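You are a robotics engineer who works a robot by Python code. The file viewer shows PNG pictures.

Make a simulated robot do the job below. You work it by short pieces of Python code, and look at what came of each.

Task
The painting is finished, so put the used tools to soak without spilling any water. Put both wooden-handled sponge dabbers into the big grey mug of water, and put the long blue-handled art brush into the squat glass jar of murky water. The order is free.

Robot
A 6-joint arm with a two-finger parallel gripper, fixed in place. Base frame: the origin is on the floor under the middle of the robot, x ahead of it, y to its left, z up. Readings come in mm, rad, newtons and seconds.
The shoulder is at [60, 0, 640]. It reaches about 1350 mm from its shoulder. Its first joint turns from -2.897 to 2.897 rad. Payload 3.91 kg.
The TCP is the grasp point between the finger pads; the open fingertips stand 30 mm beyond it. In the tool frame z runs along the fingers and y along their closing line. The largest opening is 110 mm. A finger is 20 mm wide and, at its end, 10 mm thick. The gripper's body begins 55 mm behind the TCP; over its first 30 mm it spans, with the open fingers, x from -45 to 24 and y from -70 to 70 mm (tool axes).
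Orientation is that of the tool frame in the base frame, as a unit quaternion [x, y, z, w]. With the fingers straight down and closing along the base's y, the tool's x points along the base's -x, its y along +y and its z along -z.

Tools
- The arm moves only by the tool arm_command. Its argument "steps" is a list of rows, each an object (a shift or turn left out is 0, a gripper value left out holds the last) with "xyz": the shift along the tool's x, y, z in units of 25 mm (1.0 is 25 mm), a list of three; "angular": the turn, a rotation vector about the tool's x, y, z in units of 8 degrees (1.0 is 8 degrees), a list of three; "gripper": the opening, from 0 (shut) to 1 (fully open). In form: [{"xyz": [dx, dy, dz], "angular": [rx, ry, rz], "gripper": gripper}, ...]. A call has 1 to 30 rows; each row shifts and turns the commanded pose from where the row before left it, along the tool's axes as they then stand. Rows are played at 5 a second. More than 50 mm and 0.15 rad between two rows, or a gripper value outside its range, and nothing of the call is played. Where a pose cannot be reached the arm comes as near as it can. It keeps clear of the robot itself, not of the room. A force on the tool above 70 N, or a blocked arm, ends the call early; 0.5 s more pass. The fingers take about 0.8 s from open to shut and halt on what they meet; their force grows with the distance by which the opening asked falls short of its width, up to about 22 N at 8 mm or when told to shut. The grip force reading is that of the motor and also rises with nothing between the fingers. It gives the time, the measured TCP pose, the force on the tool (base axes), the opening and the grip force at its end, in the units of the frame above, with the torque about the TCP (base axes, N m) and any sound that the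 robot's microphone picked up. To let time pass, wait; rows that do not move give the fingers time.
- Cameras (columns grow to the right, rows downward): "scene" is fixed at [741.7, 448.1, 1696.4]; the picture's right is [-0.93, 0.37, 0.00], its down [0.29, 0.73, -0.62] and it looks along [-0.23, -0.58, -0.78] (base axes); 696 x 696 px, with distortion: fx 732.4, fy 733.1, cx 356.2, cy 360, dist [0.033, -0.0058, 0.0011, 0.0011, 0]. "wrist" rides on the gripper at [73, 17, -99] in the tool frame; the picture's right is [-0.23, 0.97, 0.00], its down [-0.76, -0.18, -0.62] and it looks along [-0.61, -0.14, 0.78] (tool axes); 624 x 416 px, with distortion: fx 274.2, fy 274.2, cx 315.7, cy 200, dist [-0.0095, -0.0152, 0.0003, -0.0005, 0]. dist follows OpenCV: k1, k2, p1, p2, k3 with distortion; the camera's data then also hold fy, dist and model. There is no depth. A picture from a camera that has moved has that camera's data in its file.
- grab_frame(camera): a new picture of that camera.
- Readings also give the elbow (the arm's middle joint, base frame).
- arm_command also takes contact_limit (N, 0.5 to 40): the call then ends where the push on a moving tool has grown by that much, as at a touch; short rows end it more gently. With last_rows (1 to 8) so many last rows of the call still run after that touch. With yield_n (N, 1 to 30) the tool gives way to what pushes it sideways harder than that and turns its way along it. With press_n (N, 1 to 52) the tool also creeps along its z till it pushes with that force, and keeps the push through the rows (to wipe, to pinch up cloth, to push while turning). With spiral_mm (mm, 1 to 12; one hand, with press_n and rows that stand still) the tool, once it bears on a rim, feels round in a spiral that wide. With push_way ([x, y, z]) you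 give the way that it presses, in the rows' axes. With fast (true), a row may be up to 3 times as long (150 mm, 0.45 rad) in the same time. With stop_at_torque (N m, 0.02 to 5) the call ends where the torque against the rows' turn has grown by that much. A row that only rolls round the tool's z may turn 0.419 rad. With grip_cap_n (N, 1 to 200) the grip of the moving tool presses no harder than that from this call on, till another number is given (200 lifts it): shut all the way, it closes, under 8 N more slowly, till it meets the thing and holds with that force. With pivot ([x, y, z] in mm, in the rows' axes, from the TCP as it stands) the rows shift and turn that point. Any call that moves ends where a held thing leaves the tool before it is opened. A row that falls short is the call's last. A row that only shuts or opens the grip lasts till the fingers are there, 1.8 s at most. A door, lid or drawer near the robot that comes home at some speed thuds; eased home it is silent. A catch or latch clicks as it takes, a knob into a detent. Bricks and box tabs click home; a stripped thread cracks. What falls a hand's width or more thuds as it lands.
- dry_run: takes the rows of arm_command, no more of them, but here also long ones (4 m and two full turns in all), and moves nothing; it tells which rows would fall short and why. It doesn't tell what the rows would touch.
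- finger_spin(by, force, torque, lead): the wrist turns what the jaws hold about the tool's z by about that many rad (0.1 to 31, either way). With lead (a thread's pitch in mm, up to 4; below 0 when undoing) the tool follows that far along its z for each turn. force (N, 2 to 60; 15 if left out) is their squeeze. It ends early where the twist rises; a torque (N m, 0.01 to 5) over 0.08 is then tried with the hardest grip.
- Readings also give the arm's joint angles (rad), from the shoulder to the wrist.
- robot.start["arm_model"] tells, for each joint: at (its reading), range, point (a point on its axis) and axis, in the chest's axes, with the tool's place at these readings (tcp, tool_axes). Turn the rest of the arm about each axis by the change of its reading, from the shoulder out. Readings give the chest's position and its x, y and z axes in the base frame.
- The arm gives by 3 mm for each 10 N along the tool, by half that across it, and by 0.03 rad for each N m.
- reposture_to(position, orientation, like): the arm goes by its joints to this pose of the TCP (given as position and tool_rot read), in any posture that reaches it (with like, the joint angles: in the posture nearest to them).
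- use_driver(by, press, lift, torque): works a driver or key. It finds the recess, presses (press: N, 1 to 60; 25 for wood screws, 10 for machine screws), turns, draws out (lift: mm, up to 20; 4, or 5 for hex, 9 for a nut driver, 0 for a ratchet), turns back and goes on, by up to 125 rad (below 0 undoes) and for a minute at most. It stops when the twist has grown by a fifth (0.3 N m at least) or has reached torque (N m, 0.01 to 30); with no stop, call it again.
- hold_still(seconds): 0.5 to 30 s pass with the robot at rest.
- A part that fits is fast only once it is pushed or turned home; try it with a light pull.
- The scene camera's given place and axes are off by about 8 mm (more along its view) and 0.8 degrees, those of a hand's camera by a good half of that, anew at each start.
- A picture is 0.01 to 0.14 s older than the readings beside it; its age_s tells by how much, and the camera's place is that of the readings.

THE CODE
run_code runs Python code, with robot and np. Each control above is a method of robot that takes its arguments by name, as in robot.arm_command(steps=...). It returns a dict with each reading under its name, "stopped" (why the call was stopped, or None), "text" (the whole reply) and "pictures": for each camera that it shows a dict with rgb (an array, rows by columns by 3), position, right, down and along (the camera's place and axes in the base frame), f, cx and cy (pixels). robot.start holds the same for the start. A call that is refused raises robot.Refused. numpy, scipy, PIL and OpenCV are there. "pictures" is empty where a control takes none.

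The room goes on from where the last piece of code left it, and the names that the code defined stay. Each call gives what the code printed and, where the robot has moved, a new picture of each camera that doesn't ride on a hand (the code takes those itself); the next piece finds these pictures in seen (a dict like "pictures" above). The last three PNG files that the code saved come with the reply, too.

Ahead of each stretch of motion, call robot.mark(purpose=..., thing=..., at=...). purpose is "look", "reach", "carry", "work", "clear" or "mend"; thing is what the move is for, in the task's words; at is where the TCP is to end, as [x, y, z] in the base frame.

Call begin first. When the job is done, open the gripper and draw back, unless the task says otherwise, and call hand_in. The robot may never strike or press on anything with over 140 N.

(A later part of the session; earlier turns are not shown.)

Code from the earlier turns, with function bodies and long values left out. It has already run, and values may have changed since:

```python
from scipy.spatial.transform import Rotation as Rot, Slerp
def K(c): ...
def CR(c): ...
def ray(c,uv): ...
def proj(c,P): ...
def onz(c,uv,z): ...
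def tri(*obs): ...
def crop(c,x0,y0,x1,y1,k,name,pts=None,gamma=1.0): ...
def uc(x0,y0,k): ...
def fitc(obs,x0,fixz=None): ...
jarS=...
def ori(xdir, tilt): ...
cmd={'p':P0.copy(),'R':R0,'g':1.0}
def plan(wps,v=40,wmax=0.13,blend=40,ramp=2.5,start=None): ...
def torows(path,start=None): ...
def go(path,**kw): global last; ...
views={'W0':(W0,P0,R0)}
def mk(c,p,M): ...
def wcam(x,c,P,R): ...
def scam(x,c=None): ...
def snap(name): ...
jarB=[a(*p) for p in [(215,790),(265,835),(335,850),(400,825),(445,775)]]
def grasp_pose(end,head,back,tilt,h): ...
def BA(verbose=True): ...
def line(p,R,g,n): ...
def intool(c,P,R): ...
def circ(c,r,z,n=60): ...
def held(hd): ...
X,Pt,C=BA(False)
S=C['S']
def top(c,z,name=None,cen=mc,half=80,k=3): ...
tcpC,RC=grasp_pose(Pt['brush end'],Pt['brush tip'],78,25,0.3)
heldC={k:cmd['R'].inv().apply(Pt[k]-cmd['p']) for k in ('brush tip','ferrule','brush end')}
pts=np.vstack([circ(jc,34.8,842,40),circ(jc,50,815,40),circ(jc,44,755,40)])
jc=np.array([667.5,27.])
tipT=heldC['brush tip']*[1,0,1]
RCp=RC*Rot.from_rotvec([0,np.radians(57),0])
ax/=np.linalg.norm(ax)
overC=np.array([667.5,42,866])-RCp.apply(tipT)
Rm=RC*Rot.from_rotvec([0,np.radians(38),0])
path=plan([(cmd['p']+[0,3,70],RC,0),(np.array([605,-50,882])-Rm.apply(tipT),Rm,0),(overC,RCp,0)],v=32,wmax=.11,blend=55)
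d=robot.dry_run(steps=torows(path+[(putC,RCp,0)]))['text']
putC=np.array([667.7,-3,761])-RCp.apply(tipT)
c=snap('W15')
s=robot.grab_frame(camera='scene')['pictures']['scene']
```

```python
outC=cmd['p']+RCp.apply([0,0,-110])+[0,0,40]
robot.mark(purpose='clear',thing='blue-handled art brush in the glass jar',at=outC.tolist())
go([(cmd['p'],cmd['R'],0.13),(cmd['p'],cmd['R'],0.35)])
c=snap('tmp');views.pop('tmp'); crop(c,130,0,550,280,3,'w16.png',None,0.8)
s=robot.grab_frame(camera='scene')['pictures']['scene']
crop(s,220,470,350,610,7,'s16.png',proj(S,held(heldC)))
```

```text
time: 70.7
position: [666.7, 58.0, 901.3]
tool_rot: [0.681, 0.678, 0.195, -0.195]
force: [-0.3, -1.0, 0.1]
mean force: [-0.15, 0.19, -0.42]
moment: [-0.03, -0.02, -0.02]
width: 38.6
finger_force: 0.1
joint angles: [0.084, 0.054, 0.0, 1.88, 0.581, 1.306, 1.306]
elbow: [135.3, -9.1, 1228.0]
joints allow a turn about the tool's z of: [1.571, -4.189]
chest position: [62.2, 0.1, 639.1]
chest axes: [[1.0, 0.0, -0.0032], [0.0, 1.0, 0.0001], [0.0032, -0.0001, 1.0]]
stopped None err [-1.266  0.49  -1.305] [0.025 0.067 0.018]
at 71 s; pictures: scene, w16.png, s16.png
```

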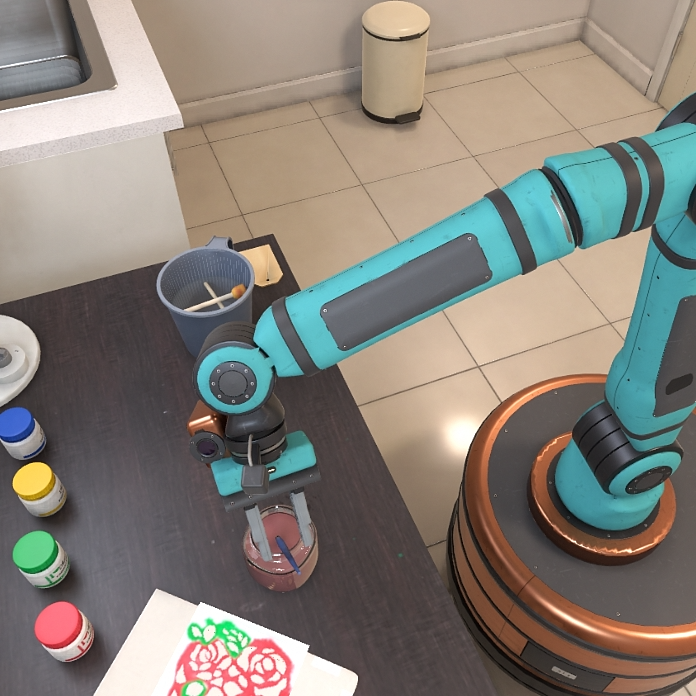

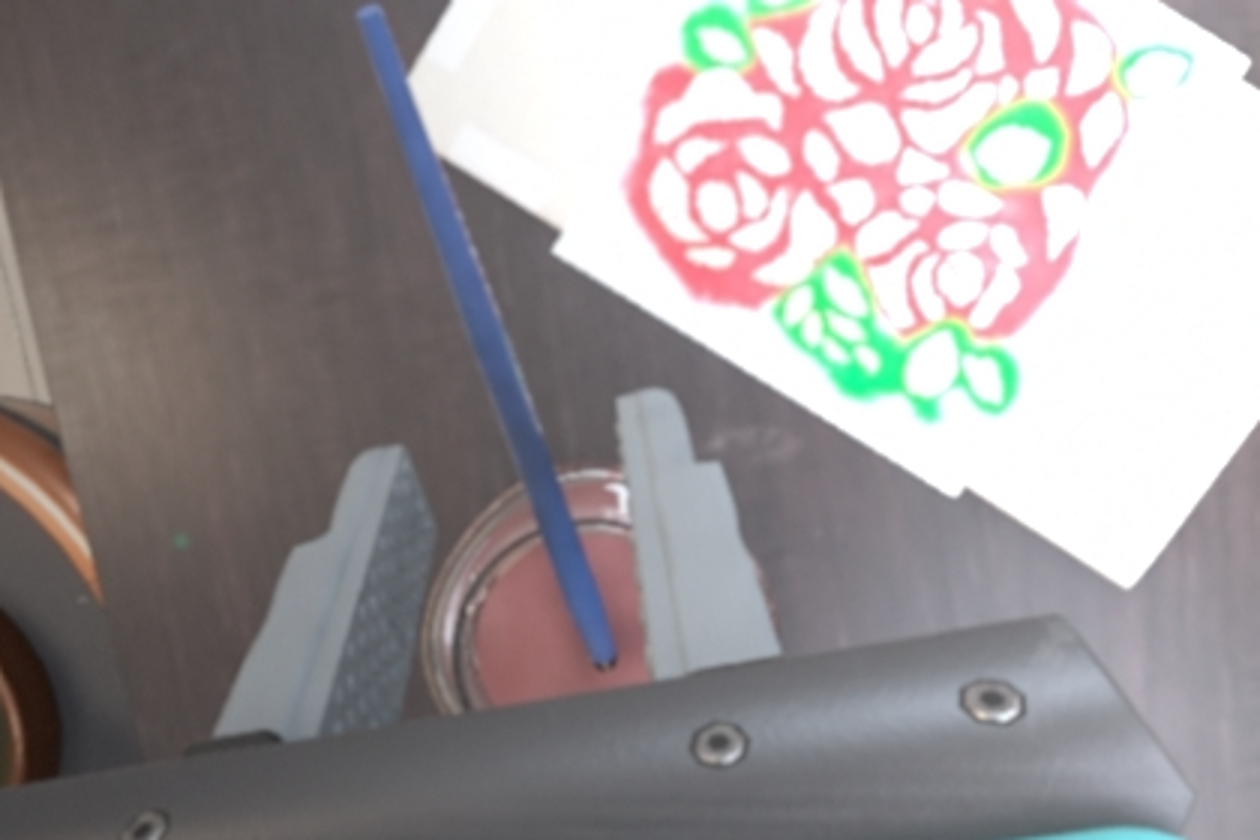

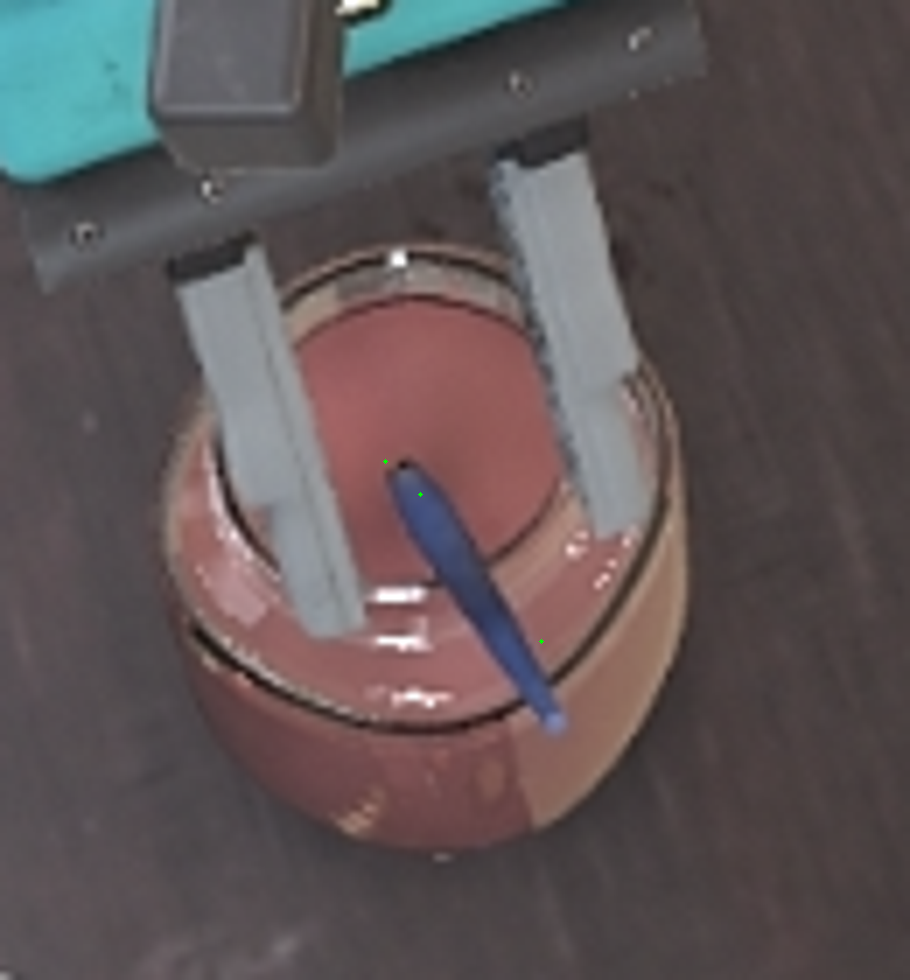

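```python
outC=np.array([560,-10,1050.])
path=plan([(cmd['p']+RCp.apply([0,0,-90]),RCp,0.55),(outC,RCp,1.0)],v=30,blend=45)
d=robot.dry_run(steps=torows(path))['text'];print(d)
if 'every row' in d:
    robot.mark(purpose='clear',thing='blue-handled art brush in the glass jar',at=outC.tolist())
    go(path)
s=robot.grab_frame(camera='scene')['pictures']['scene']
crop(s,220,470,350,610,6,'s17.png');crop(s,130,215,300,385,6,'s18.png')
c=snap('tmp');views.pop('tmp');crop(c,0,0,624,416,2,'w17.png',None,0.8)
```

```text
every row is in reach
time: 76.0
position: [558.7, -8.8, 1047.5]
tool_rot: [0.682, 0.676, 0.198, -0.196]
force: [0.5, -0.9, -0.3]
moment: [0.02, 0.01, -0.01]
width: 109.5
finger_force: 0.0
joint angles: [0.234, -0.145, 0.0, 1.819, 0.548, 1.599, 1.325]
elbow: [22.9, 7.2, 1233.3]
joints allow a turn about the tool's z of: [1.571, -4.189]
chest position: [61.4, 1.7, 638.8]
chest axes: [[1.0, 0.0, -0.0021], [0.0, 1.0, 0.0002], [0.0021, -0.0002, 1.0]]
stopped None err [-1.3  1.2 -2.5] [ 0.358 -0.023 -0.26 ]
at 77 s; pictures: scene, s17.png, s18.png, w17.png
```

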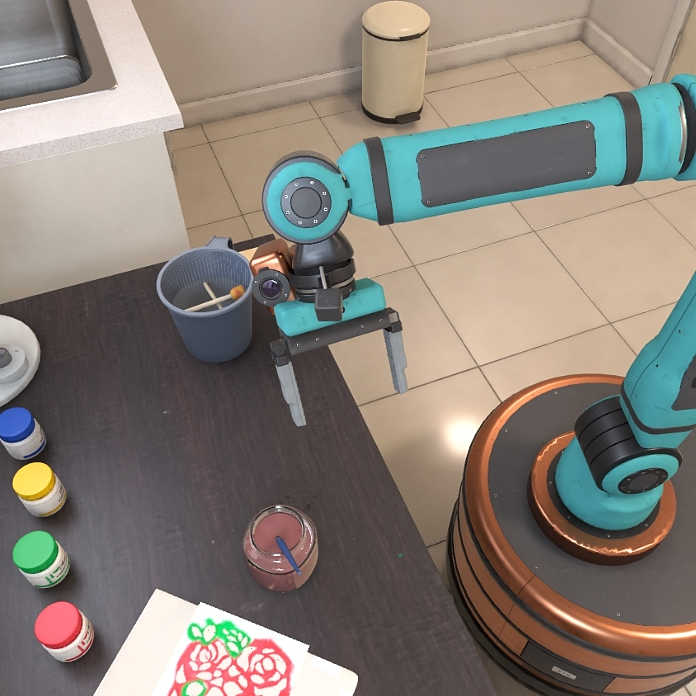

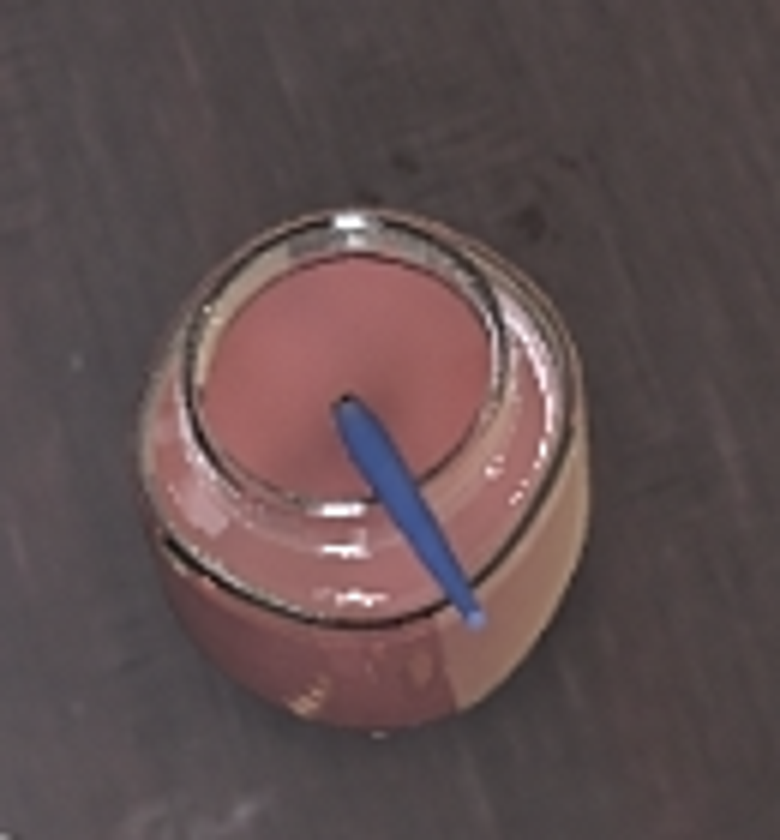

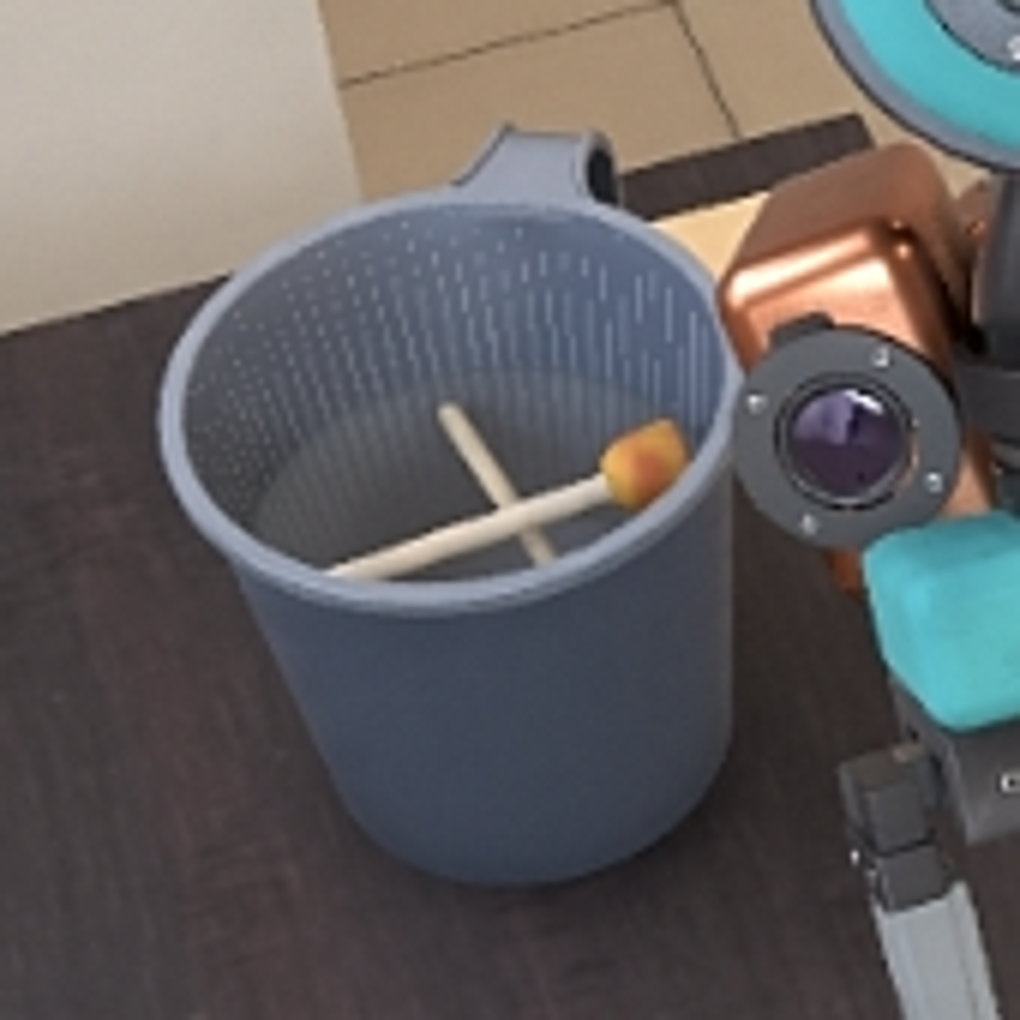

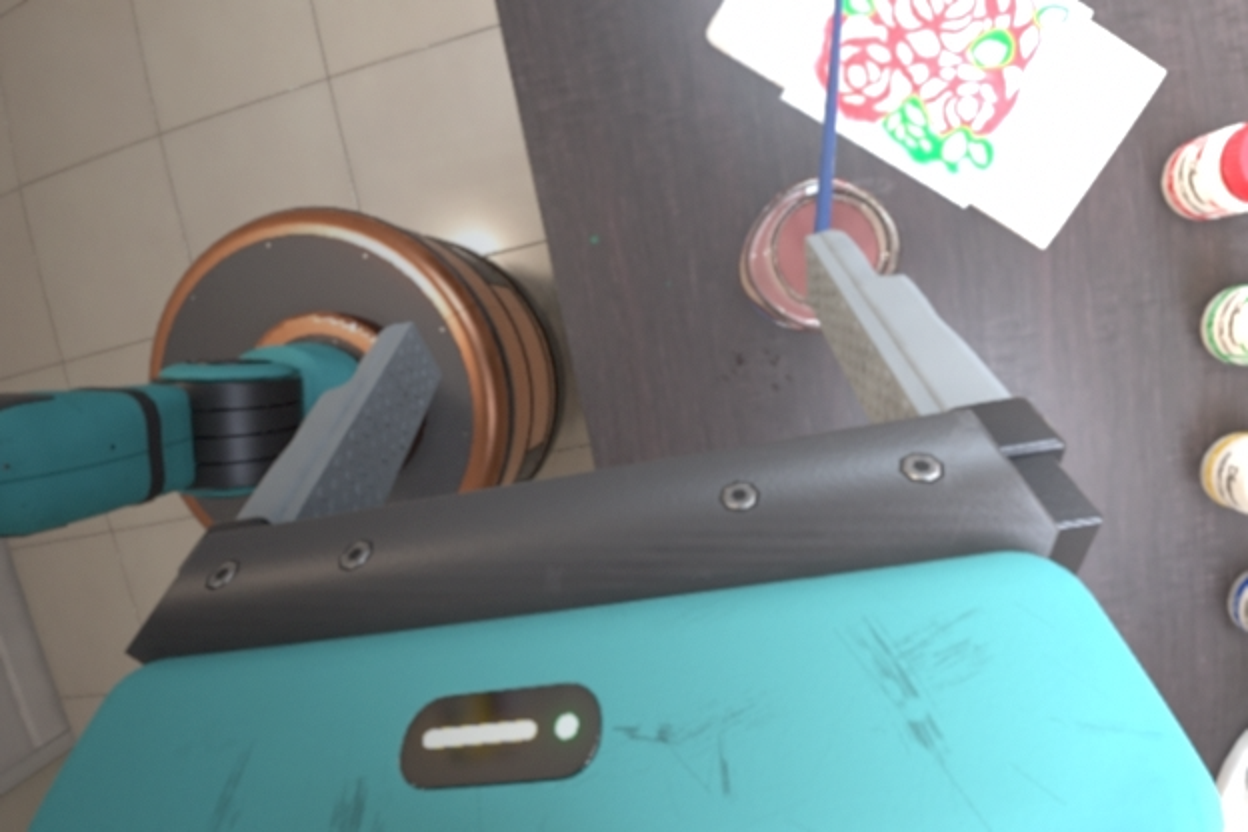

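Request:
hand_in()

```text
Handed in.
```

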